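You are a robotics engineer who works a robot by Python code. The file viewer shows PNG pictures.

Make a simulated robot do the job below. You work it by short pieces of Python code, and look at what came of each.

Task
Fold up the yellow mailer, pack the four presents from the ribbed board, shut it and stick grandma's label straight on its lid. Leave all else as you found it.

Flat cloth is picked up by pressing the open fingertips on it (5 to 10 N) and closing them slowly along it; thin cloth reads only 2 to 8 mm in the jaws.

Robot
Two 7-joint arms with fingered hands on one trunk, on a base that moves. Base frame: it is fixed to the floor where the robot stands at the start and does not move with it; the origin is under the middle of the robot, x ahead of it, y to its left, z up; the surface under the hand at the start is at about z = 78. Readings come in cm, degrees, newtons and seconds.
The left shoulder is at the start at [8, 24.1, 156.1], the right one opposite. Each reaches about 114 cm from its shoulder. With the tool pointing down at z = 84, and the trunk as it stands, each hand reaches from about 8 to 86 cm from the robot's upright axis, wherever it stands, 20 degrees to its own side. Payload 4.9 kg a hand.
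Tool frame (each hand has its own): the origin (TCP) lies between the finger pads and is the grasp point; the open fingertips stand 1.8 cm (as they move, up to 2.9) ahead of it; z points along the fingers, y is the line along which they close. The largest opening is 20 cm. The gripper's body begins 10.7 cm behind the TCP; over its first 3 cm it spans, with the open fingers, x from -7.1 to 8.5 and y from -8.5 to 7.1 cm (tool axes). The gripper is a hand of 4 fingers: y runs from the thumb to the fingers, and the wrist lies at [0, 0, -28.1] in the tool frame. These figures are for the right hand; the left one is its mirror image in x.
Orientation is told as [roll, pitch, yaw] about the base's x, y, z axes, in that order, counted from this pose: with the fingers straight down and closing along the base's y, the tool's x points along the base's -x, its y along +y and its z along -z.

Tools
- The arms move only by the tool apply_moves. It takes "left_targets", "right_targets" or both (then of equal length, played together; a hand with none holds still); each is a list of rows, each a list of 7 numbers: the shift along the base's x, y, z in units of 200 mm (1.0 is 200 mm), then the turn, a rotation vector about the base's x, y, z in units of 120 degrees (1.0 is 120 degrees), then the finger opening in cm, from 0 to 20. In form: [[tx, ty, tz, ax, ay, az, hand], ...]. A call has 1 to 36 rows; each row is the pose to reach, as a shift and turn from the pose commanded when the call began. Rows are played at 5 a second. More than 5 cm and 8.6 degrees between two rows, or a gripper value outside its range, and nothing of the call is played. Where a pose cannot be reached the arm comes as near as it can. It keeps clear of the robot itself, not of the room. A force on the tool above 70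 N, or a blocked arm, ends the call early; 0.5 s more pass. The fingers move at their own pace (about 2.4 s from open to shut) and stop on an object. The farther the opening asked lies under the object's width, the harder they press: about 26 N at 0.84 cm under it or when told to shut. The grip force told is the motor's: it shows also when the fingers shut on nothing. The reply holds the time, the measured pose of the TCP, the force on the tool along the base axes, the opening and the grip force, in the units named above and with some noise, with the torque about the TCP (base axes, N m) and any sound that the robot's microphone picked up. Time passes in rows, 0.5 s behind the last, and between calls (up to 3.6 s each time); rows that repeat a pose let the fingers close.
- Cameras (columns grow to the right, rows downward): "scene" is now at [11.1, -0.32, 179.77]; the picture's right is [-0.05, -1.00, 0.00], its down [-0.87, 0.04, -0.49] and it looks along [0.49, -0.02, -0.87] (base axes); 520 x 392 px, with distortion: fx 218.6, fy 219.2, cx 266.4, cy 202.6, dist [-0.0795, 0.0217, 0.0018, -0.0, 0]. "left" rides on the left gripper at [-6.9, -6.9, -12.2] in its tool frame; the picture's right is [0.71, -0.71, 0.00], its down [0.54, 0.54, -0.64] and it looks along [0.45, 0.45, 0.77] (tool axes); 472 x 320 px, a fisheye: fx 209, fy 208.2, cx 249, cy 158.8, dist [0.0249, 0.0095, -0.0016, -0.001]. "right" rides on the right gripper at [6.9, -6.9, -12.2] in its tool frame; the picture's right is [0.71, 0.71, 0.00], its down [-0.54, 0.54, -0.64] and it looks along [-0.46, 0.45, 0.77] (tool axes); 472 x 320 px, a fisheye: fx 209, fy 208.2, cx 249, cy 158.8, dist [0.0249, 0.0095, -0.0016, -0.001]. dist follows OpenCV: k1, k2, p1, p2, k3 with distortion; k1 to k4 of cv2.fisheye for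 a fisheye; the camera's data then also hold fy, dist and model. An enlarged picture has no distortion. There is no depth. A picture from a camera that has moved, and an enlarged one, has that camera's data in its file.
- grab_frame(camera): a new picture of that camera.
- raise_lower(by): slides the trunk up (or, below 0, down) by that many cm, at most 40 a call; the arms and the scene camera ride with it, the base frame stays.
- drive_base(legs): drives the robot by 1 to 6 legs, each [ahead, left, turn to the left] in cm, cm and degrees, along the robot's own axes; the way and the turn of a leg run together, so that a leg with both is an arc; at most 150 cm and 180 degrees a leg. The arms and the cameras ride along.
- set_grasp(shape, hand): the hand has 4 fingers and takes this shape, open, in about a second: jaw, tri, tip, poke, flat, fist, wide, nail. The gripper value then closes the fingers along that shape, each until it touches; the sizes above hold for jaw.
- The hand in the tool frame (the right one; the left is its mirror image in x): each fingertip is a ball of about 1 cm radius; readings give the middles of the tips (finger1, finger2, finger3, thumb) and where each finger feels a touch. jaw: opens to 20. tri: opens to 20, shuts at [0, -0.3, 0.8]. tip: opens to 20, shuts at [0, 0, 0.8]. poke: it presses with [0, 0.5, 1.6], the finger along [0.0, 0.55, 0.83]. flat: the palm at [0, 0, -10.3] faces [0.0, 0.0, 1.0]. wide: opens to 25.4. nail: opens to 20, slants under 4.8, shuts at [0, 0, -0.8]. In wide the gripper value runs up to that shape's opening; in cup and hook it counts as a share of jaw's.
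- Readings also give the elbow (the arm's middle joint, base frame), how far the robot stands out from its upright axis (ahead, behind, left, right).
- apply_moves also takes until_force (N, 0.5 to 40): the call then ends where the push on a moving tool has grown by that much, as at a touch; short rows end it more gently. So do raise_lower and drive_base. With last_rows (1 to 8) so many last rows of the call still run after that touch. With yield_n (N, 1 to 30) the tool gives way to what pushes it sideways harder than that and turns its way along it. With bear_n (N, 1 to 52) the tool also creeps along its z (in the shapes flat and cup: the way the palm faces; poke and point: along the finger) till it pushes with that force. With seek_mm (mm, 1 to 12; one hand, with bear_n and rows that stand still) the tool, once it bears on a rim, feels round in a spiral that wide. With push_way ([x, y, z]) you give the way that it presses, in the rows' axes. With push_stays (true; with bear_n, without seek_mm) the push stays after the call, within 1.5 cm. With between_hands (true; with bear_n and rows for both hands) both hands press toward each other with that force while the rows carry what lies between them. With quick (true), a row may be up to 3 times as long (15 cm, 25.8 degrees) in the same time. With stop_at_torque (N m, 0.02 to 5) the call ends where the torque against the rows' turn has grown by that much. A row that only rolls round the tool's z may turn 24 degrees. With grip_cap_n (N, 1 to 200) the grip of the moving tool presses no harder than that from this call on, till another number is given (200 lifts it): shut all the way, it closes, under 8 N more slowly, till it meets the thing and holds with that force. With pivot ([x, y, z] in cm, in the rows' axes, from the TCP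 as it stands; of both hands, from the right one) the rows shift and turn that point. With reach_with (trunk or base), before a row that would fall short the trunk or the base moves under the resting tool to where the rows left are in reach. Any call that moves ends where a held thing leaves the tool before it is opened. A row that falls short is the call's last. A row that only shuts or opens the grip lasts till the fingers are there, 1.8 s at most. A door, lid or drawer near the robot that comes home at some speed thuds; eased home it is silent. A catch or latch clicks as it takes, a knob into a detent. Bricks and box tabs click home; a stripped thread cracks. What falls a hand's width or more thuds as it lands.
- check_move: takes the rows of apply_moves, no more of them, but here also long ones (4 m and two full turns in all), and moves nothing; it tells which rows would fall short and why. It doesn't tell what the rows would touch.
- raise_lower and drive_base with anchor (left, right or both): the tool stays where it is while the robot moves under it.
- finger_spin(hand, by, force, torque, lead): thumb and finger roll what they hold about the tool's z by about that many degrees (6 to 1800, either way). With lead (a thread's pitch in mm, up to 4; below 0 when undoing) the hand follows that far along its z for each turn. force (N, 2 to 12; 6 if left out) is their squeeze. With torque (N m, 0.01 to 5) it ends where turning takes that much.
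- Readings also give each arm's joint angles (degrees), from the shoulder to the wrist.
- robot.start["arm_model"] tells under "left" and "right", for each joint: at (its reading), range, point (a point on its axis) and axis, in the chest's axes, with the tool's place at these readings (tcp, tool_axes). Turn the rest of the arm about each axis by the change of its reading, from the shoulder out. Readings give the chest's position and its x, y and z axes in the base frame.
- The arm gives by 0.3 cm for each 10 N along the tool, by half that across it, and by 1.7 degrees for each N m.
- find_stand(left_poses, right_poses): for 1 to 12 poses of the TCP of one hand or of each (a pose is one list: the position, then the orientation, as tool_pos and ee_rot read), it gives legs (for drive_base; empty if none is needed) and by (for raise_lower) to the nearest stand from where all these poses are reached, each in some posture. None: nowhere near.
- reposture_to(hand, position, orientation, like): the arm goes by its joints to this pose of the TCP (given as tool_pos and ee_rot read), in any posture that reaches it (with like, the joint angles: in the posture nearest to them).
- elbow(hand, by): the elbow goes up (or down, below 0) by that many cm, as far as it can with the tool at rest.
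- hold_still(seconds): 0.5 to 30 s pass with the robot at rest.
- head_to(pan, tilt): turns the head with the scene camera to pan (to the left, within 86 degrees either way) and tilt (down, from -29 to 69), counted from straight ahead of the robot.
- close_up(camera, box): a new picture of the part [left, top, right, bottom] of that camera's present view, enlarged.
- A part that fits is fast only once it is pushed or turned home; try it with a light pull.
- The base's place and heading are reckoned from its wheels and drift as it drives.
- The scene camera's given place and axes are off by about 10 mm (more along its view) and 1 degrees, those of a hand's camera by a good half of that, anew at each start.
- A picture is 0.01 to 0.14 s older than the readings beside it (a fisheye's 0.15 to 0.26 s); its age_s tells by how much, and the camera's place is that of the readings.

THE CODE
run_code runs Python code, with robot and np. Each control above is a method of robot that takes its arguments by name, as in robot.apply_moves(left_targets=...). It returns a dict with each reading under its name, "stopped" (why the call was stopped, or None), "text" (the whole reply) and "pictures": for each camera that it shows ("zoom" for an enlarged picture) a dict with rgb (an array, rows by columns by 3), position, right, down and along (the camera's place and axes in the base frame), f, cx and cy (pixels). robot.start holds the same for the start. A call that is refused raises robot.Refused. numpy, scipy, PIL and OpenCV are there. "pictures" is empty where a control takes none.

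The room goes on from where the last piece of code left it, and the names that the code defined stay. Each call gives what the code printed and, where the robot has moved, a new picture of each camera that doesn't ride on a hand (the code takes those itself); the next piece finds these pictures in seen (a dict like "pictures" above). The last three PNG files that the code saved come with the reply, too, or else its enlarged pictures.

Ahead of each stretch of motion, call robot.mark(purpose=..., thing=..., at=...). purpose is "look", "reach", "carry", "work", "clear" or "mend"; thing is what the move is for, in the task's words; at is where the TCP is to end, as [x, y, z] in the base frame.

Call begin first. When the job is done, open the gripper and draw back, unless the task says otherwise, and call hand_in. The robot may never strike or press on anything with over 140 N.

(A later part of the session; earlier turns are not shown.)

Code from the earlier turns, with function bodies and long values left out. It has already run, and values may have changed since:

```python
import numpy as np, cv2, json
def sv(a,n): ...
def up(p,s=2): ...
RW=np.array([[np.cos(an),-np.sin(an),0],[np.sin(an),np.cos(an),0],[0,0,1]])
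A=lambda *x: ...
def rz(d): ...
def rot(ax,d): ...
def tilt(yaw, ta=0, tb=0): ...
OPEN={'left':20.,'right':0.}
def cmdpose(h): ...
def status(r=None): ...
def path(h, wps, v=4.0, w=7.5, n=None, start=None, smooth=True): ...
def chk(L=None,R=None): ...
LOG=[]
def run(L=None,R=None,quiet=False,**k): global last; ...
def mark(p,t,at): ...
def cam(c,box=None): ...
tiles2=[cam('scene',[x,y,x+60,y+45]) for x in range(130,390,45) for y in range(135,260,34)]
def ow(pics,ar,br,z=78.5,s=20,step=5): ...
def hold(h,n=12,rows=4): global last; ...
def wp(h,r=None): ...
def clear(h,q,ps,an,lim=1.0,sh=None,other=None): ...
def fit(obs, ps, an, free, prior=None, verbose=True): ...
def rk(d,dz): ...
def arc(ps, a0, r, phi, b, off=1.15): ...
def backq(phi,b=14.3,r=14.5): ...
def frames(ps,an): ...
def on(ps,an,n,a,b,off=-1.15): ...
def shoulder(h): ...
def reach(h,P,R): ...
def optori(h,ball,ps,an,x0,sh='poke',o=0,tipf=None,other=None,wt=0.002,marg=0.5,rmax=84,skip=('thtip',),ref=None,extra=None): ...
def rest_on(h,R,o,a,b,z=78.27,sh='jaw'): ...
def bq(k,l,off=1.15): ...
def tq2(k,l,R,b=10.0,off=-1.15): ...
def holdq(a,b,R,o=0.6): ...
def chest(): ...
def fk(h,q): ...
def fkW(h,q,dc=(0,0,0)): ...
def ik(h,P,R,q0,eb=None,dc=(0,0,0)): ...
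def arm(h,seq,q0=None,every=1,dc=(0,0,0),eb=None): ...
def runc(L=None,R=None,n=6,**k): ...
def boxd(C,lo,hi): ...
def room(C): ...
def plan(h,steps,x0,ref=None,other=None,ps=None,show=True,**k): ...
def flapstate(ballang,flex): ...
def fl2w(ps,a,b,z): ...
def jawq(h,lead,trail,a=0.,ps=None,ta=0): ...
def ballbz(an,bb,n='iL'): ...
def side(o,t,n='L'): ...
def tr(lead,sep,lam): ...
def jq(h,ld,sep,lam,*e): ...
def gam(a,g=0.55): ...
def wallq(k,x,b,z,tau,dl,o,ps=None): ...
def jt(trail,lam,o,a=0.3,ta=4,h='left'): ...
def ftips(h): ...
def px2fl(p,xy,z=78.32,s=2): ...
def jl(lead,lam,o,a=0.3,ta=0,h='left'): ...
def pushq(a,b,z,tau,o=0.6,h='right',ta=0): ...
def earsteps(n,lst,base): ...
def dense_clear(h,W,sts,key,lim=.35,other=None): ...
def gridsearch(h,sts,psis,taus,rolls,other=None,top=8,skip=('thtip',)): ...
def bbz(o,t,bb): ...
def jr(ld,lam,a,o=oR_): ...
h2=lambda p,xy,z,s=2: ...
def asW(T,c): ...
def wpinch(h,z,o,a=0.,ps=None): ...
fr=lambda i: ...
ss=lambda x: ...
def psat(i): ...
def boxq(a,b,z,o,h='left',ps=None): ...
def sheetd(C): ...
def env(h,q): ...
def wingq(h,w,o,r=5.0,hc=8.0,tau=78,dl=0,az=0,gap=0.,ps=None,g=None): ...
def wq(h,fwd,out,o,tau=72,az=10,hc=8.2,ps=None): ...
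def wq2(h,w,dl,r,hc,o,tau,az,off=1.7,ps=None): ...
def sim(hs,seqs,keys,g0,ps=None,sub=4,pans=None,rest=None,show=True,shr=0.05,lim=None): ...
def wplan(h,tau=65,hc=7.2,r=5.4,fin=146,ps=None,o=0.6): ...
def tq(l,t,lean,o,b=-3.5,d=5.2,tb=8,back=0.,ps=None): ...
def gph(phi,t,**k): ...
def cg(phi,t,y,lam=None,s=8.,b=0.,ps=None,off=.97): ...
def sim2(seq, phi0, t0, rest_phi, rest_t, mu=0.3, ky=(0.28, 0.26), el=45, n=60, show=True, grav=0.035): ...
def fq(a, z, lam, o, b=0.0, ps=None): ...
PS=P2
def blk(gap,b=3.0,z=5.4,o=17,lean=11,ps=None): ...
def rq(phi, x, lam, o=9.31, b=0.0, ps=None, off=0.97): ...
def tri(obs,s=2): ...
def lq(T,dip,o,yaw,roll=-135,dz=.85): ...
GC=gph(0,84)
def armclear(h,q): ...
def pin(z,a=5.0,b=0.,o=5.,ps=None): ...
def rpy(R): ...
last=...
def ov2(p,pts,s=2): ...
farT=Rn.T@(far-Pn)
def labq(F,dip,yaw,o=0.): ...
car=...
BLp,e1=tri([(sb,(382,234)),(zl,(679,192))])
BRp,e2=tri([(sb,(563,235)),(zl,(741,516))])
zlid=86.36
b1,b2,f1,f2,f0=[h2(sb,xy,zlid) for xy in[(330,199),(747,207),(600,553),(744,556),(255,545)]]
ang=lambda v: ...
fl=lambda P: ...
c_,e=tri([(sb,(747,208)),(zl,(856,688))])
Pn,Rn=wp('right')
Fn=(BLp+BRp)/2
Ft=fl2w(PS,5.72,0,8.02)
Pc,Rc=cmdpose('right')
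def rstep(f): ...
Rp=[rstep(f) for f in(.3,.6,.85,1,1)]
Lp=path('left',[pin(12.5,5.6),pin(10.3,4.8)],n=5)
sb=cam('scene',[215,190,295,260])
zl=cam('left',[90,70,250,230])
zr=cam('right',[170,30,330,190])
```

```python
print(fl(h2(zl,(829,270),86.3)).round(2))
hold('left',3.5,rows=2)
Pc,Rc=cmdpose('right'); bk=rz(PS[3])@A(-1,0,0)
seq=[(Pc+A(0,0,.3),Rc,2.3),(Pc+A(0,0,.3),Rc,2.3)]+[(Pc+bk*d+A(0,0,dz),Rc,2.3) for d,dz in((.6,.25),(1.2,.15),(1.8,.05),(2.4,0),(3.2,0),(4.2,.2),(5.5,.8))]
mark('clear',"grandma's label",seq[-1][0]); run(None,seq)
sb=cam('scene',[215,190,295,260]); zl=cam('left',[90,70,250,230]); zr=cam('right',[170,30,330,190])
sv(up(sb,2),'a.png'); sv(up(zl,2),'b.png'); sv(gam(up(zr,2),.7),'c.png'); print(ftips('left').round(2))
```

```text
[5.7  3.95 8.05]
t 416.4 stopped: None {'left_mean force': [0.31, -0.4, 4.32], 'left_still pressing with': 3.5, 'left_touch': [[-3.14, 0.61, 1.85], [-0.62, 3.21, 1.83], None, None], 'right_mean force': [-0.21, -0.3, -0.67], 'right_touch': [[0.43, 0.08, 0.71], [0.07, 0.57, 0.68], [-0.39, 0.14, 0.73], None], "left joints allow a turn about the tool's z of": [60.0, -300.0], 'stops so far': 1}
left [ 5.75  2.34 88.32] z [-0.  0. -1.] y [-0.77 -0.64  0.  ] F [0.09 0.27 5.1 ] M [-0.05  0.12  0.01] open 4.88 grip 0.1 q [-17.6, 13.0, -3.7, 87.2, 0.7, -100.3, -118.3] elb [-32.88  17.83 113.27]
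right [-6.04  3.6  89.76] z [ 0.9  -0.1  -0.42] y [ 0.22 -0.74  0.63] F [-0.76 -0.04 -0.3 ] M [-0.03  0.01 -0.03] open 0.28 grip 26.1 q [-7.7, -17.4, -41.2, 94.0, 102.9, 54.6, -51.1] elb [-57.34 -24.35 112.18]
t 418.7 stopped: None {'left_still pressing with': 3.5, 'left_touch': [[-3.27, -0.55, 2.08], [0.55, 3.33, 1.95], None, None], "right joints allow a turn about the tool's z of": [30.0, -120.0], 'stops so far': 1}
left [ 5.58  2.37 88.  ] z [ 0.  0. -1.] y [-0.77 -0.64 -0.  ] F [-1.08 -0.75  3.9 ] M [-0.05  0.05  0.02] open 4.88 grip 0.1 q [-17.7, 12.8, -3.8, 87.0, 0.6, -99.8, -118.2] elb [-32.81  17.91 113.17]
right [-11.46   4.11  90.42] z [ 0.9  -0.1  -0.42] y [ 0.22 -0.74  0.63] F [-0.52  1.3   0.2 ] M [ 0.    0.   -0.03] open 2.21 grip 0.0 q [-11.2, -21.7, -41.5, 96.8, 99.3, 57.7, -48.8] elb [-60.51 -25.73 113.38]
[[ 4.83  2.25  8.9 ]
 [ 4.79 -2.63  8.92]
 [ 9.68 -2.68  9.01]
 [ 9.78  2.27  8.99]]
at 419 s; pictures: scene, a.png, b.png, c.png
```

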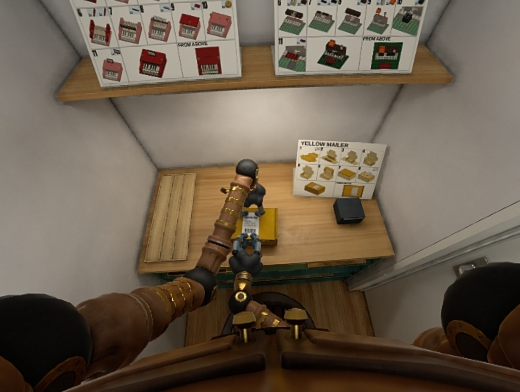

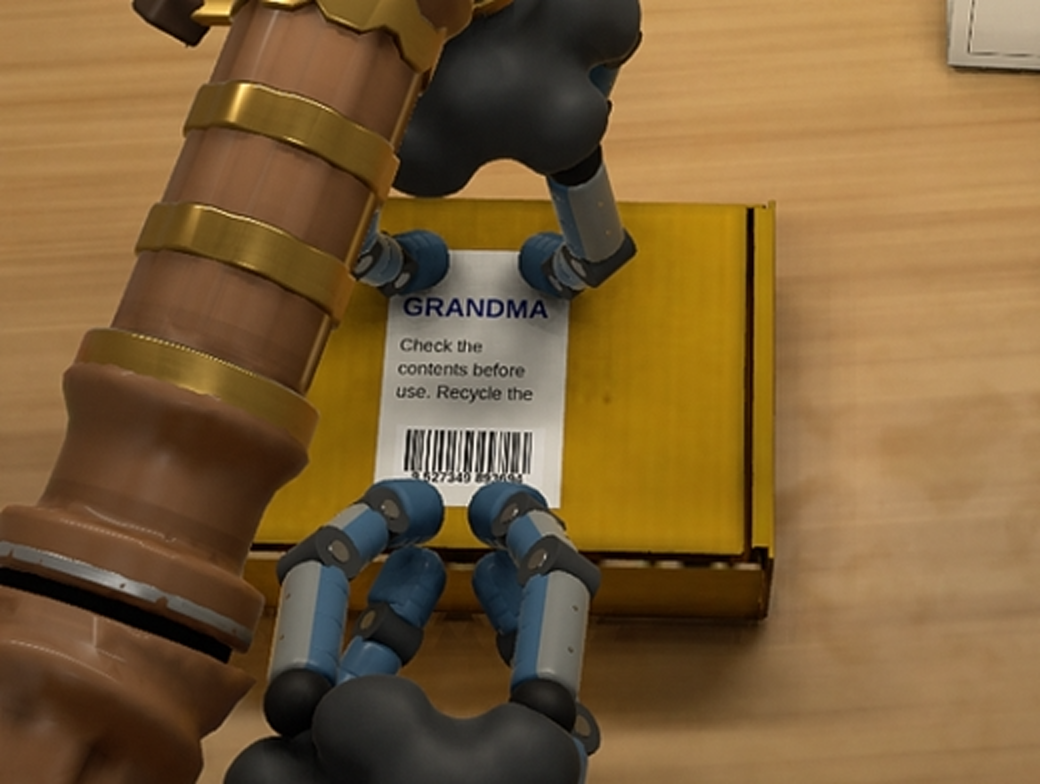

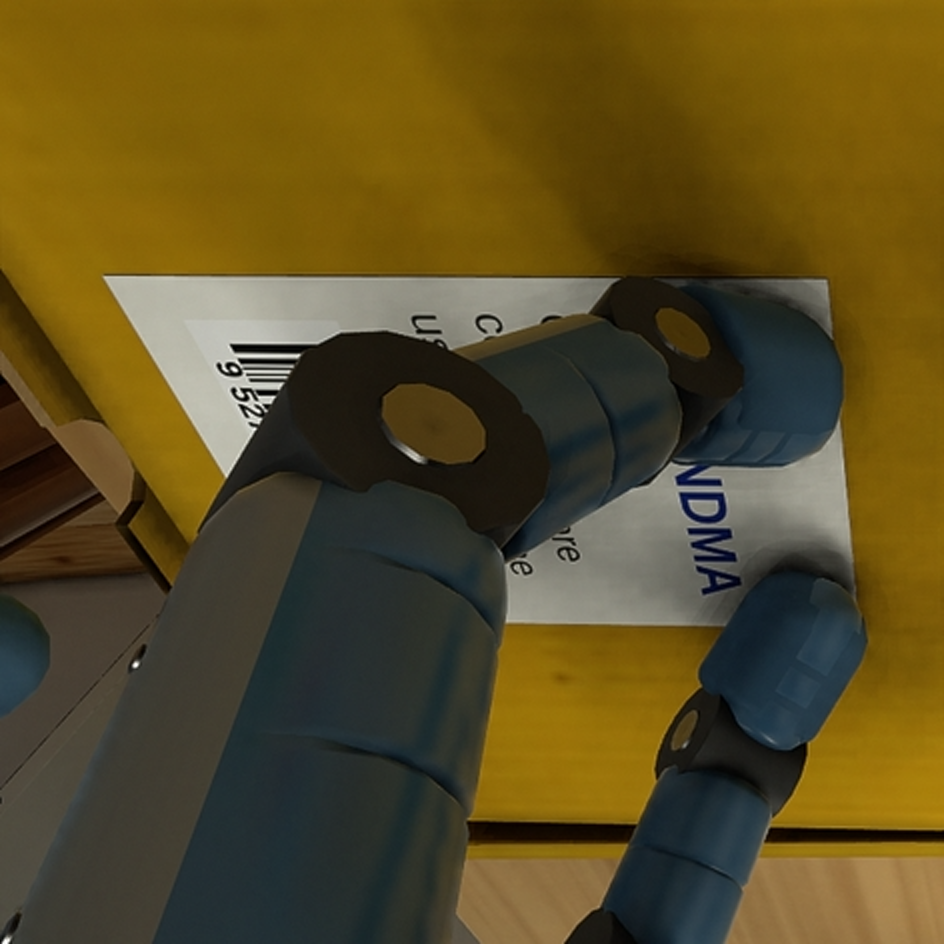

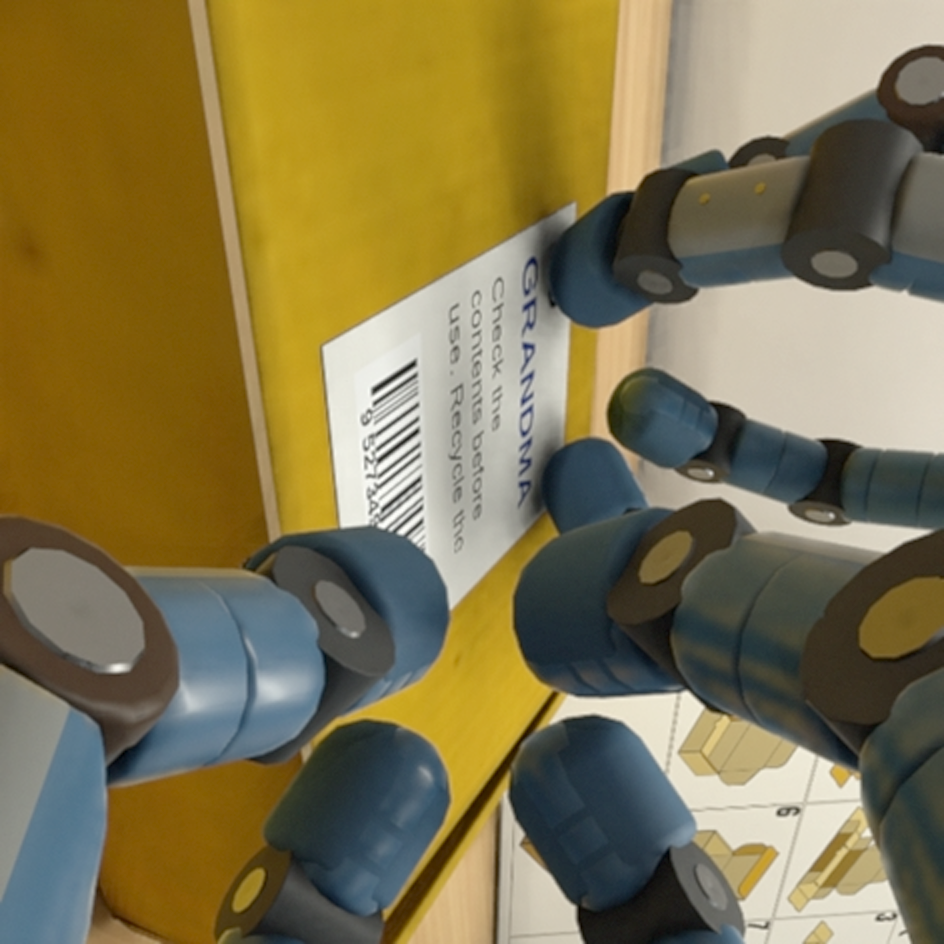

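```python
def lab_edges(p,pts,z=86.3): return [fl(h2(p,xy,z)).round(2) for xy in pts]
print(lab_edges(zl,[(104,275),(828,279)]),lab_edges(sb,[(560,507),(569,300),(470,251)]))
Rp=path('right',[(A(-14.5,0,92.5),None,4),(A(-16,-18,94),rz(-4)@rot([0,1,0],-78)@tilt(-135),10)],v=4)
print(chk(None,Rp)['text'][:40]); arm('right',Rp,every=3,eb=-28)
mark('clear',"grandma's label",Rp[-1][0]); runc(None,Rp,n=10)
mark('work',"grandma's label",pin(8.9,-4.6)[0])
fw=rz(PS[3])@A(-1,0,0)
def wipe(ds,o,n,rv=(0,0,0)):
    global last
    rows=[[float(x) for x in np.r_[RW@(fw*d)/20,RW@np.array(rv)*f/120,oo]] for d,f,oo in zip(ds,np.linspace(0,1,len(ds)),np.broadcast_to(o,len(ds)))]
    last=robot.apply_moves(left_targets=rows,bear_n=n,push_way=[0,0,-1]); LOG.append({a:b for a,b in last.items() if a!='pictures'}); OPEN['left']=rows[-1][-1]; status(); print(ftips('left').round(2))
wipe([0,0,0,0,0,0,.5,1.0,1.5],5.,10)
sb=cam('scene',[215,190,295,260]); zl=cam('left',[90,70,250,230]); sv(up(sb,2),'a.png'); sv(up(zl,2),'b.png')
```

```text
[array([-5.06,  4.25,  8.05]), array([5.71, 3.99, 8.05])] [array([-5.98, -3.79,  8.05]), array([ 3.28, -3.83,  8.05]), array([5.53, 0.48, 8.05])]
every row is in reach
right fingertips a
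   right 0 [-16 -26 -36 103  99  57 -50] [-64 -28 114] 
   right 3 [ -9 -41 -24 109  77  35 -36] [-74 -28 120] 
   right 5 [ -7 -46 -12 109  50  26  -7] [-76 -28 122] 
t 420.5 stopped: None {'left_still pressing with': 3.5, 'left_touch': [None, [0.65, 3.33, 1.85], None, None], "right joints allow a turn about the tool's z of": [190.0, -170.0], 'stops so far': 1}
left [ 5.66  2.45 87.98] z [-0.  0. -1.] y [-0.77 -0.64  0.  ] F [-1.21 -0.03  4.3 ] M [-0.09  0.13 -0.03] open 4.94 grip 0.0 q [-17.6, 12.9, -3.7, 86.8, 0.7, -99.8, -118.3] elb [-32.81  17.91 113.17]
right [-15.91 -17.87  94.15] z [ 0.97 -0.07 -0.21] y [ 0.1  -0.72  0.69] F [-0.09  0.4   0.7 ] M [ 0.02 -0.01 -0.03] open 9.91 grip 0.0 q [-35.2, -43.0, -8.1, 109.0, 78.2, 45.8, -23.9] elb [-69.59 -41.06 120.35]
t 422.8 stopped: None {'left_touch': [[-3.2, -0.41, 1.93], [0.47, 3.09, 1.91], None, None], "left joints allow a turn about the tool's z of": [50.0, -300.0], 'stops so far': 1}
left [ 4.47  2.38 87.77] z [ 0.  0. -1.] y [-0.77 -0.64 -0.  ] F [ 3.35 -0.7   9.3 ] M [-0.03  0.12  0.04] open 4.89 grip 0.1 q [-17.8, 11.2, -4.0, 88.9, 0.6, -100.0, -117.9] elb [-33.84  18.06 112.73]
right [-15.9  -17.89  94.12] z [ 0.97 -0.07 -0.21] y [ 0.1  -0.72  0.69] F [-0.58  0.05 -0.2 ] M [-0.02 -0.01  0.01] open 10.09 grip 0.1 q [-35.1, -43.0, -8.2, 109.0, 78.2, 45.9, -24.0] elb [-69.79 -40.68 120.53]
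[[ 3.6   2.17  8.85]
 [ 3.76 -2.67  8.86]
 [ 8.54 -2.79  8.91]
 [ 8.47  2.18  8.92]]
at 423 s; pictures: scene, a.png, b.png
```

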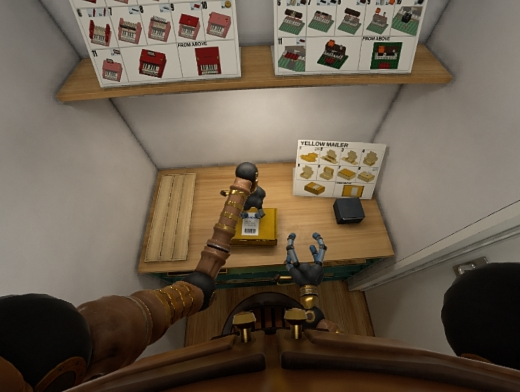

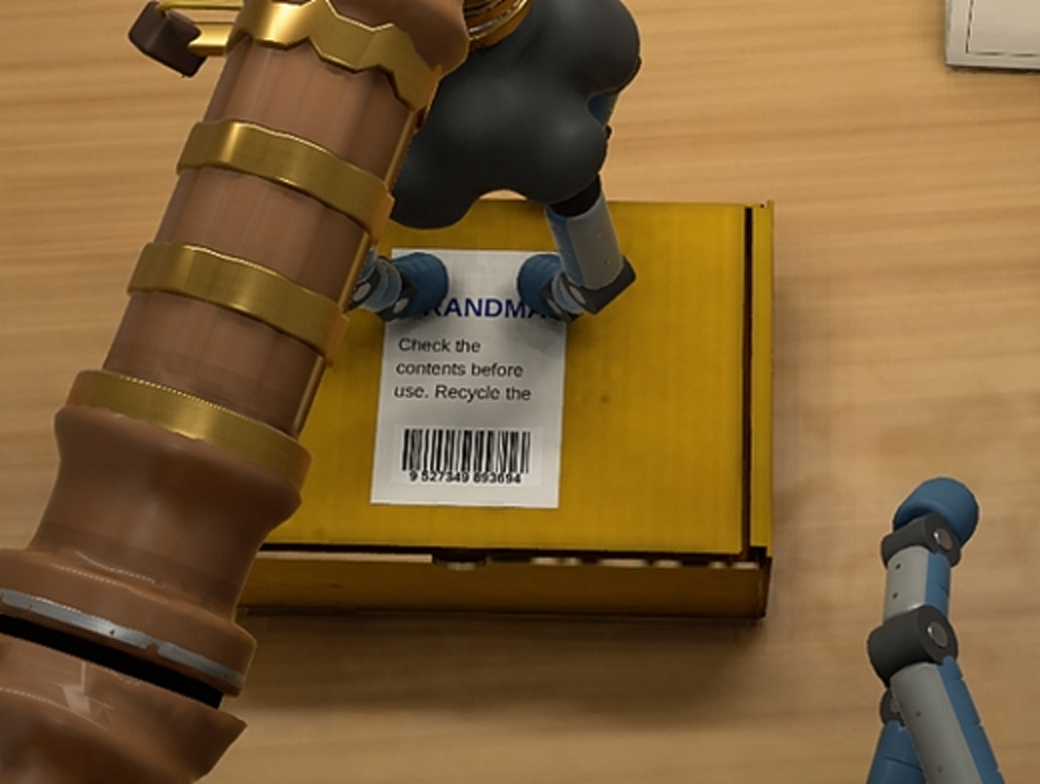

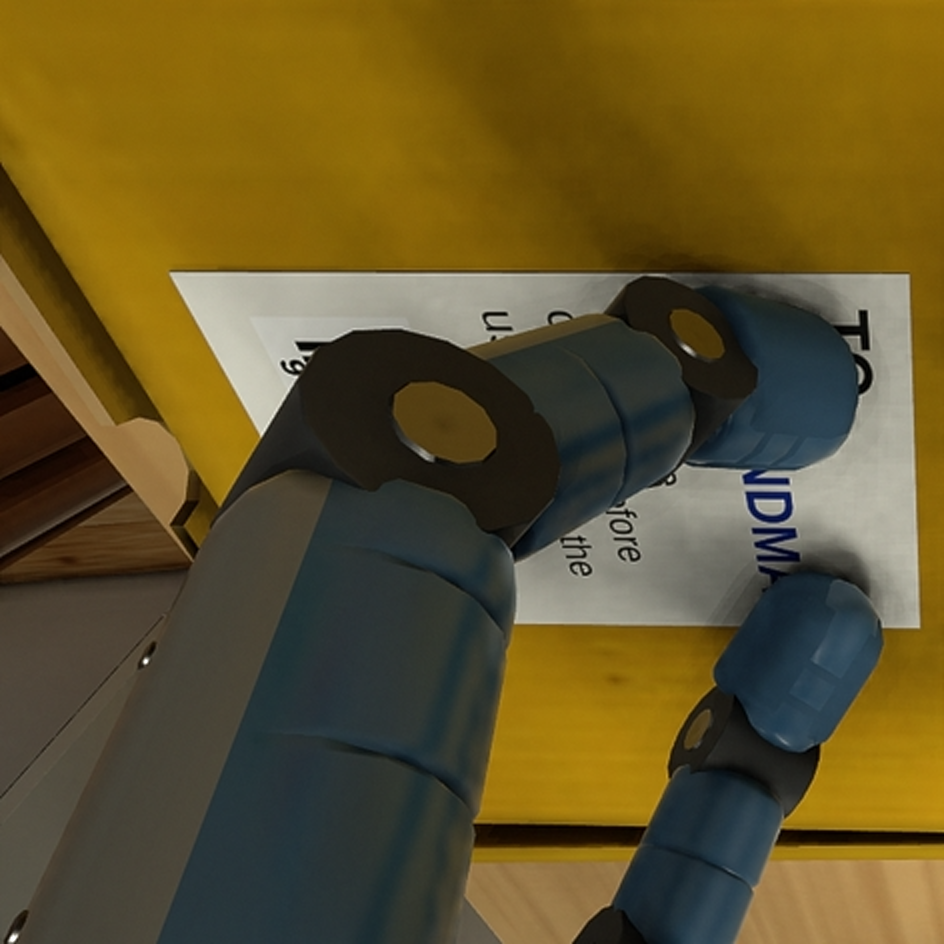

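```python
wipe([.6,1.5,2.6,3.7,4.8,5.9,7.0,7.9,8.4,8.4,8.4],5.,7.5,rv=(0,-5,0))
sb=cam('scene',[215,190,295,260]); sv(up(sb,2),'a.png')
mark('work',"grandma's label",pin(8.9,3.8,o=1)[0])
wipe([.5,1.0,1.0,0,-1.2,-2.4,-3.6,-4.8,-6.0,-6.8,-6.8],[3,1.2]+[1.2]*9,7.5,rv=(0,5,0))
sb=cam('scene',[215,190,295,260]); sv(up(sb,2),'b.png')
```

```text
t 425.5 stopped: None {'left_touch': [[-3.4, 0.48, 1.92], [-0.64, 3.21, 1.93], None, None], "left joints allow a turn about the tool's z of": [50.0, -280.0], 'stops so far': 1}
left [-4.09  3.08 88.01] z [ 0.09 -0.   -1.  ] y [-0.76 -0.64 -0.07] F [ 1.43 -0.19  8.9 ] M [ 0.02  0.19 -0.03] open 4.95 grip 0.1 q [-19.2, -1.8, -6.0, 104.2, -2.3, -98.0, -114.9] elb [-43.74  21.06 110.98]
right [-15.92 -17.88  94.13] z [ 0.97 -0.07 -0.21] y [ 0.1  -0.72  0.69] F [ 0.01  0.67 -0.3 ] M [ 0.01 -0.   -0.01] open 10.09 grip 0.0 q [-35.1, -42.9, -8.2, 109.0, 78.2, 45.8, -24.0] elb [-69.79 -40.68 120.53]
[[-4.98  2.16  8.71]
 [-4.87 -2.67  8.73]
 [-0.07 -2.67  9.11]
 [ 0.03  2.21  9.2 ]]
t 428.5 stopped: stopped in row 11 (left hand): the held thing left the tool; the commanded pose is now the measured one {'left_touch': [[-1.4, -0.48, 1.95], [0.49, 1.34, 1.88], None, [0.63, -1.64, 1.93]], "left joints allow a turn about the tool's z of": [50.0, -290.0], 'stops so far': 1, 'stopped in row 11 (left hand)': 'the held thing left the tool; the commanded pose is now the measured one'}
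left [ 2.61  2.62 87.91] z [ 0.01  0.01 -1.  ] y [-0.77 -0.64 -0.01] F [-2.5   0.78  7.3 ] M [ 0.01 -0.   -0.02] open 1.21 grip 0.0 q [-17.5, 8.9, -4.8, 92.0, 0.3, -100.4, -117.5] elb [-35.66  18.63 112.52]
right [-15.87 -17.89  94.12] z [ 0.97 -0.07 -0.21] y [ 0.1  -0.72  0.69] F [ 0.44 -0.45  0.1 ] M [0. 0. 0.] open 10.09 grip 0.1 q [-35.1, -42.9, -8.2, 109.0, 78.3, 45.8, -24.1] elb [-69.79 -40.68 120.53]
[[ 3.19  0.92  8.95]
 [ 3.22 -1.13  8.9 ]
 [ 5.52 -1.28  8.94]
 [ 5.42  0.94  8.9 ]]
at 429 s; pictures: scene, a.png, b.png
```

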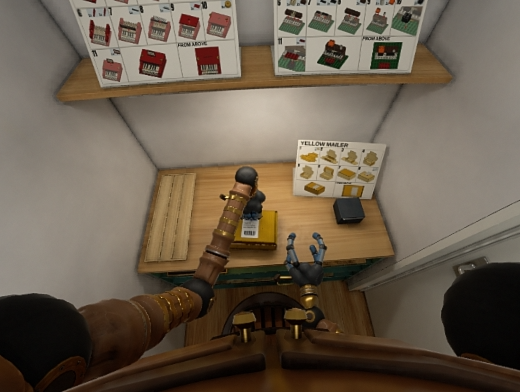

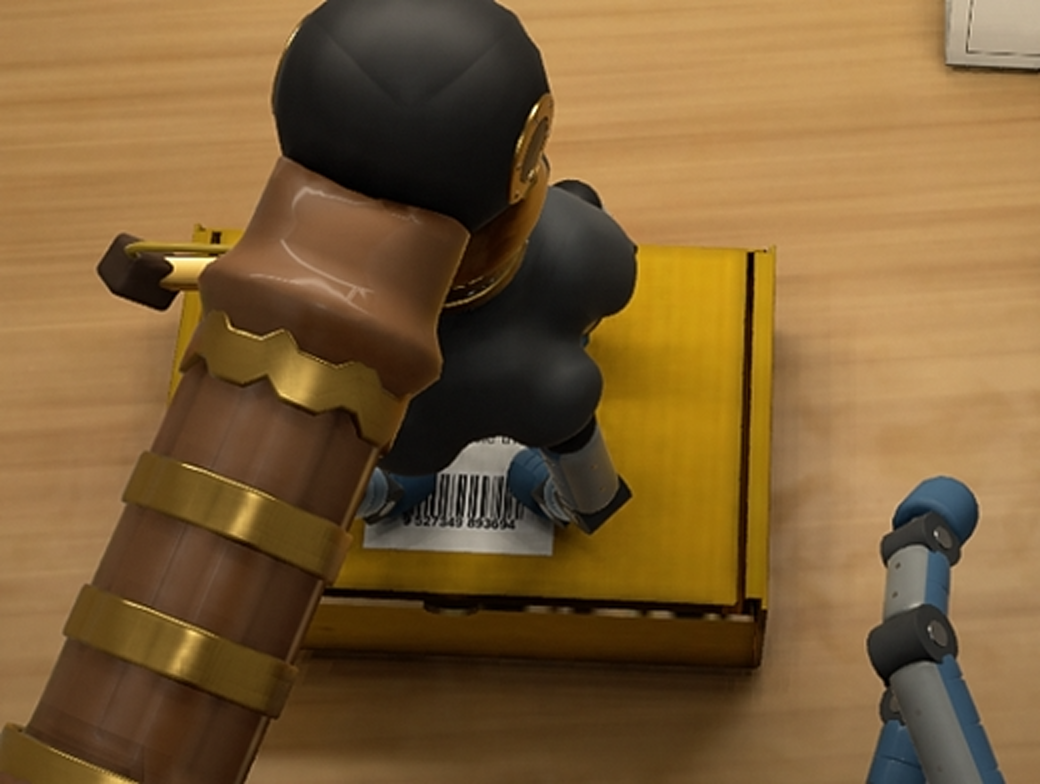

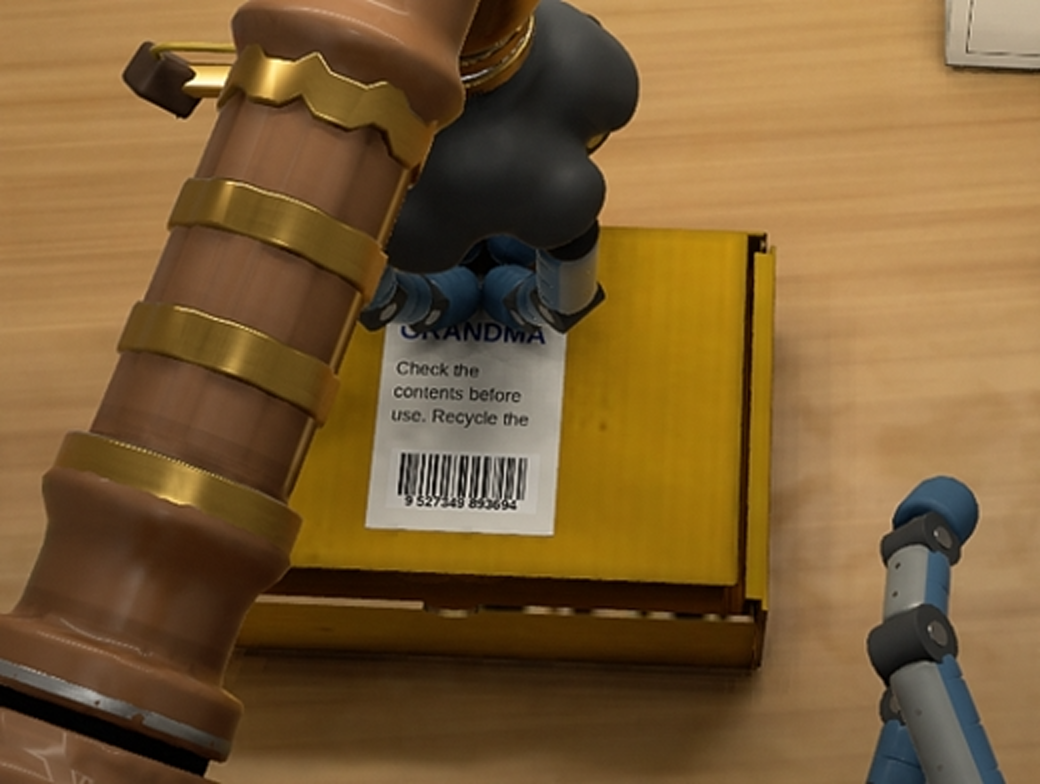

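```python
mark('mend','yellow mailer (lid)',wp('left')[0]+fw*1.5)
wipe([.4,.8,1.2,1.5,1.5],1.2,7)
sb=cam('scene',[215,190,295,260]); sv(up(sb,2),'a.png'); pr=cam('right'); pl=cam('left'); sv(gam(np.vstack([up(pl,2),up(pr,2)]),.7),'b.png')
```

```text
t 430.0 stopped: None {'left_touch': [None, [0.67, 1.61, 2.0], None, [0.1, -1.83, 2.05]], "left joints allow a turn about the tool's z of": [50.0, -290.0], 'stops so far': 1}
left [ 1.35  2.64 87.98] z [ 0.01  0.01 -1.  ] y [-0.77 -0.64 -0.02] F [ 3.26 -0.07  7.1 ] M [ 0.03 -0.14 -0.03] open 1.2 grip 0.0 q [-17.7, 7.0, -5.1, 94.5, 0.0, -100.7, -117.1] elb [-37.28  19.04 112.35]
right [-15.89 -17.88  94.13] z [ 0.97 -0.07 -0.21] y [ 0.1  -0.72  0.69] F [-0.27  0.09  0.  ] M [ 0.01  0.03 -0.01] open 10.09 grip 0.0 q [-35.1, -43.0, -8.2, 109.0, 78.2, 45.9, -24.0] elb [-69.79 -40.68 120.53]
[[ 1.9   1.07  9.  ]
 [ 1.82 -1.23  8.89]
 [ 4.23 -1.13  9.  ]
 [ 4.19  1.15  8.95]]
at 430 s; pictures: scene, a.png, b.png
```

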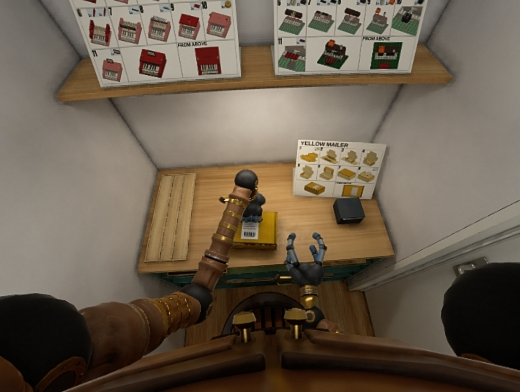

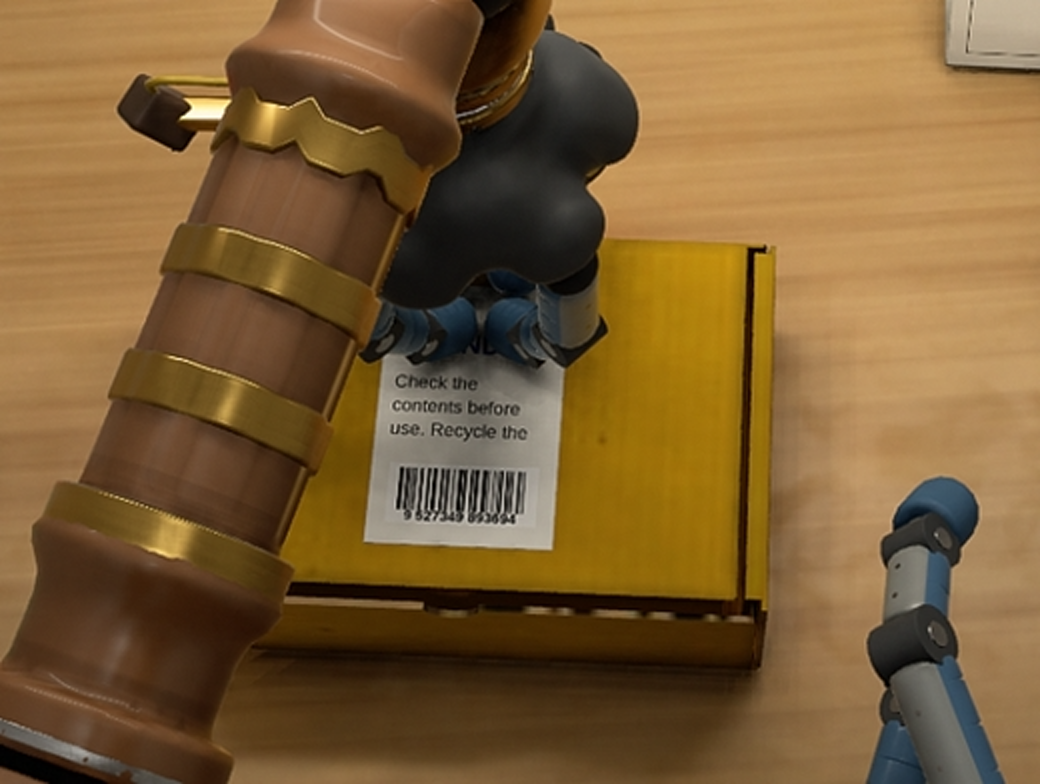

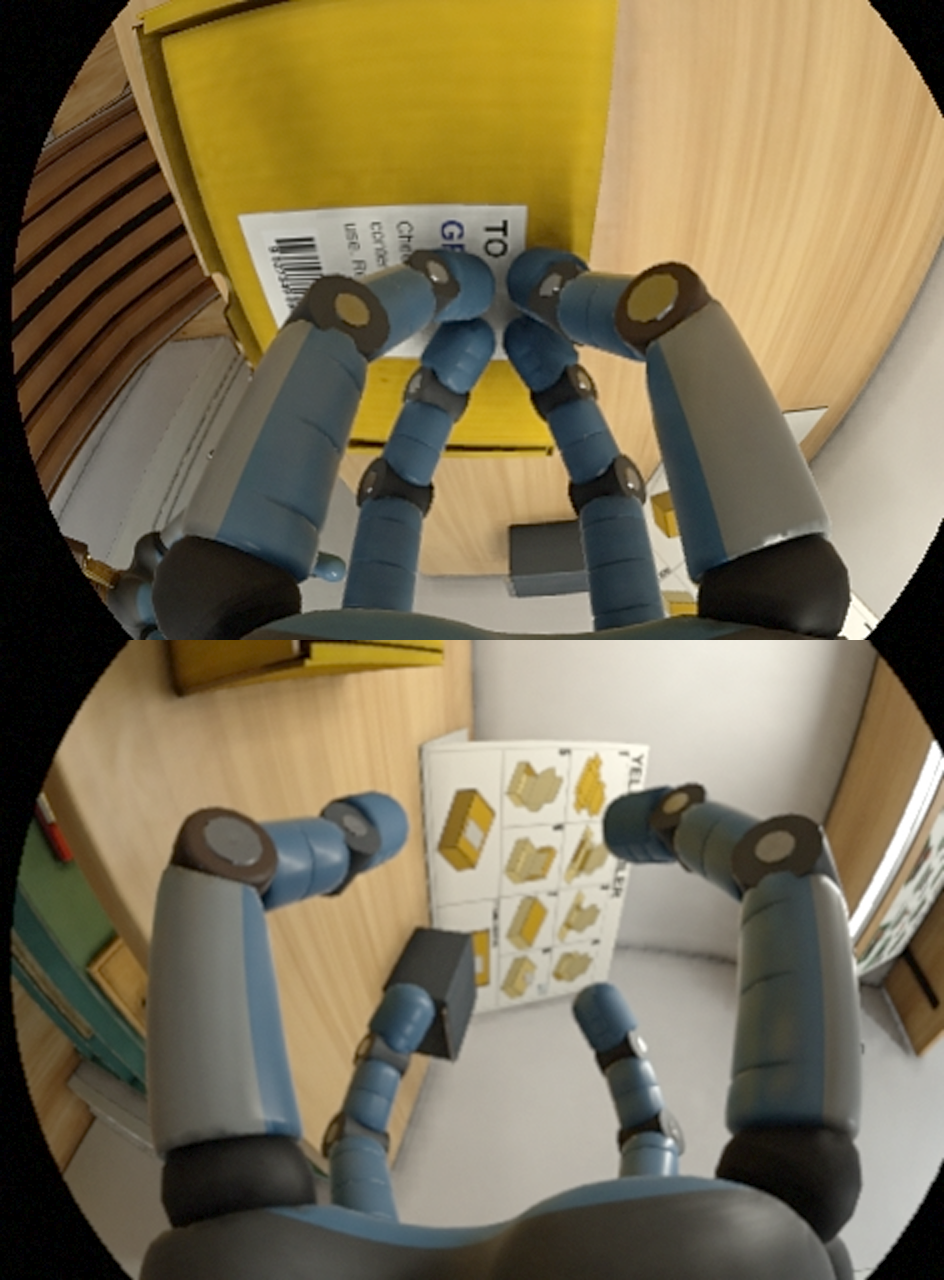

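```python
wipe([.35,.7,.9,.9],1.2,7)
P0,R0_=cmdpose('left')
Lp=path('left',[(P0+A(0,0,1.5),R0_,1.2,1.0),(P0+A(0,3,6),R0_,5),(A(0,24,97),rz(-5)@tilt(-215,0,-5),12)],v=4)
print(chk(Lp)['text'][:40]); mark('clear','yellow mailer',Lp[-1][0]); runc(Lp,None,n=12)
sb=cam('scene',[215,190,295,260]); sv(up(sb,2),'a.png'); pl=cam('left'); zl=cam('left',[140,100,340,280]); sv(gam(up(zl,2),.7),'b.png'); zr=cam('right',[60,0,250,70]); sv(gam(up(zr,2),.7),'c.png')
```

```text
t 431.3 stopped: None {'left_touch': [[-1.42, -0.26, 1.85], [0.66, 1.27, 1.85], [1.31, 0.35, 1.86], None], "left joints allow a turn about the tool's z of": [50.0, -290.0], 'stops so far': 1}
left [ 0.35  2.75 87.94] z [ 0.01  0.   -1.  ] y [-0.77 -0.63 -0.01] F [ 0.84 -0.59  7.8 ] M [-0.05 -0.   -0.03] open 1.33 grip 0.0 q [-17.8, 6.0, -5.2, 95.6, 0.1, -100.9, -116.9] elb [-37.84  19.44 111.86]
right [-15.91 -17.88  94.12] z [ 0.97 -0.07 -0.21] y [ 0.1  -0.72  0.69] F [-0.36 -0.18  0.4 ] M [ 0.01 -0.    0.04] open 10.09 grip 0.0 q [-35.1, -43.0, -8.2, 109.0, 78.2, 45.9, -24.0] elb [-69.79 -40.68 120.53]
[[ 0.69  0.97  8.87]
 [ 0.77 -1.26  8.83]
 [ 2.88 -1.28  8.9 ]
 [ 2.88  0.89  8.96]]
every row is in reach
left fingertips at
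t 435.2 stopped: None {"left joints allow a turn about the tool's z of": [40.0, -300.0], 'stops so far': 1}
left [-0.05 24.14 96.77] z [-0.01 -0.08 -1.  ] y [-0.65 -0.76  0.07] F [ 0.8  -0.28 -0.9 ] M [-0.   -0.01  0.01] open 12.01 grip 0.0 q [35.9, 4.3, -32.0, 110.8, 7.7, -115.1, -130.4] elb [-39.24  24.72 111.75]
right [-15.97 -17.68  94.05] z [ 0.97 -0.07 -0.21] y [ 0.1  -0.72  0.69] F [ 0.18 -0.14 -0.5 ] M [ 0.04 -0.   -0.03] open 10.09 grip 0.1 q [-35.1, -42.9, -8.2, 108.9, 78.2, 45.9, -23.9] elb [-69.51 -40.99 120.63]
at 435 s; pictures: scene, a.png, b.png, c.png
```

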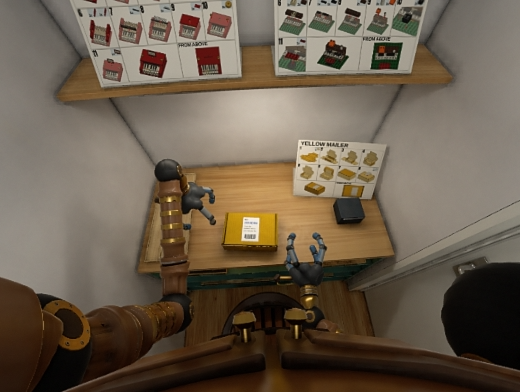

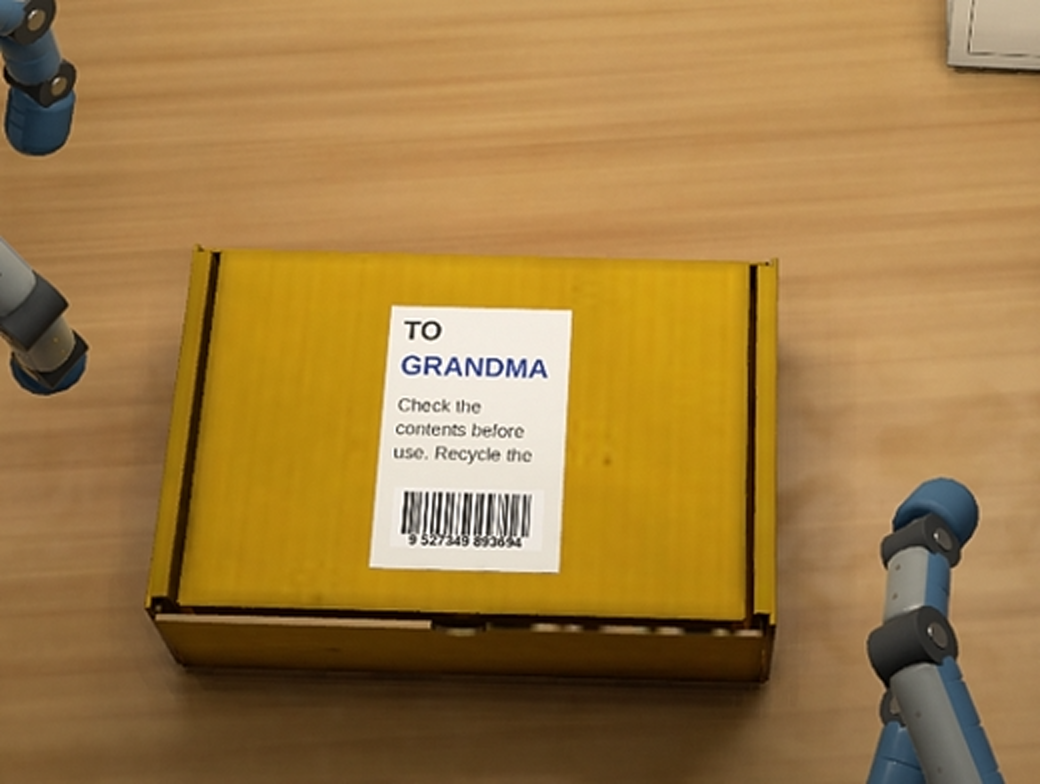

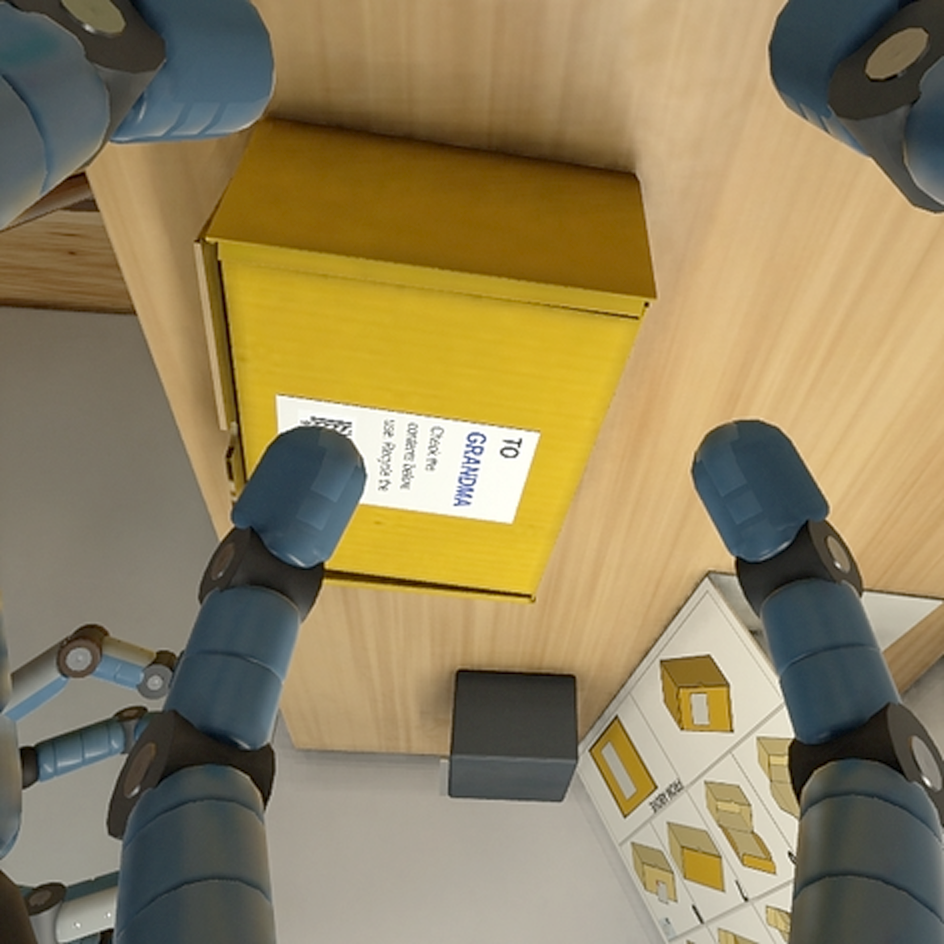

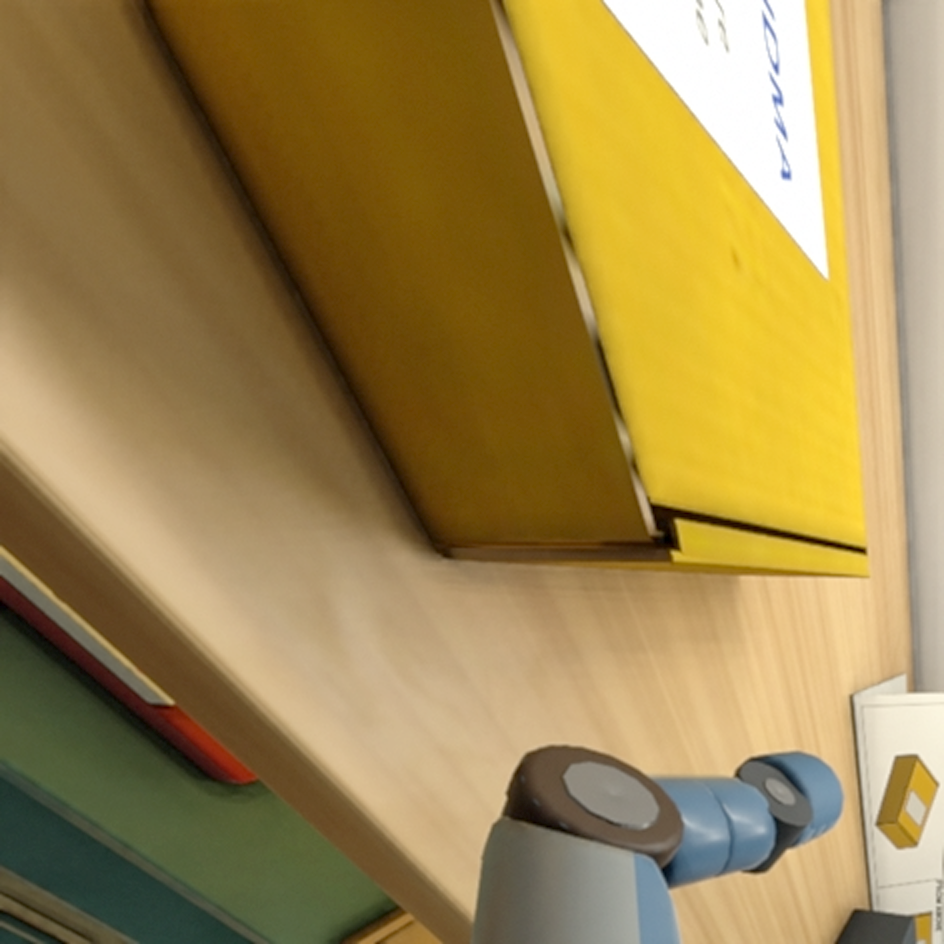

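```python
r_=robot.hold_still(seconds=4); print(r_.get('heard'))
sb2=cam('scene',[215,190,295,260]); zl2=cam('left',[140,100,340,280])
Lq=np.array([h2(sb,xy,86.3) for xy in[(391,306),(571,310),(559,572),(369,567)]]); Dq=np.array([h2(sb,xy,86.3) for xy in[(220,251),(750,264),(745,620),(179,604)]])
yw=lambda Q:np.degrees(np.arctan2((Q[0]+Q[1]-Q[2]-Q[3])[1],(Q[0]+Q[1]-Q[2]-Q[3])[0]))
print('label centre - lid centre',(Lq.mean(0)-Dq.mean(0)).round(2),'yaw',yw(Lq).round(2),yw(Dq).round(2))
for n,o in dict(lidFL=[(sb,(179,604)),(zl,(222,262))],lidBL=[(sb,(220,251)),(zl,(640,318))],frontTop=[(sb,(157,620)),(zl,(198,241))],floorFL=[(sb,(183,668)),(zl,(262,119))],sideTopF=[(sb,(147,607)),(zl,(207,237))]).items(): print(n,fl(tri(o)[0]).round(2),tri(o)[1])
s1=cam('scene'); T4=[cam('scene',[x,y,x+130,y+98]) for x in(130,220,300) for y in(130,200)]
sv(np.vstack([ow(T4,(-22,42),(-66,58),z=78.6,s=9),ow(tiles2,(-22,42),(-66,58),z=78.6,s=9)]),'a.png'); sv(up(sb2,2),'b.png'); sv(up(s1,2),'c.png')
```

```text
None
label centre - lid centre [-0.31  0.04  0.  ] yaw -5.58 -5.59
lidFL [-10.02  11.25   7.56] [0.16, 0.16]
lidBL [ 5.5  11.27  7.85] [0.04, 0.04]
frontTop [-10.73  12.08   7.55] [0.11, 0.11]
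floorFL [-10.33  12.4   -0.09] [0.13, 0.13]
sideTopF [-10.29  12.5    7.76] [0.09, 0.09]
at 439 s; pictures: scene, a.png, b.png, c.png
```

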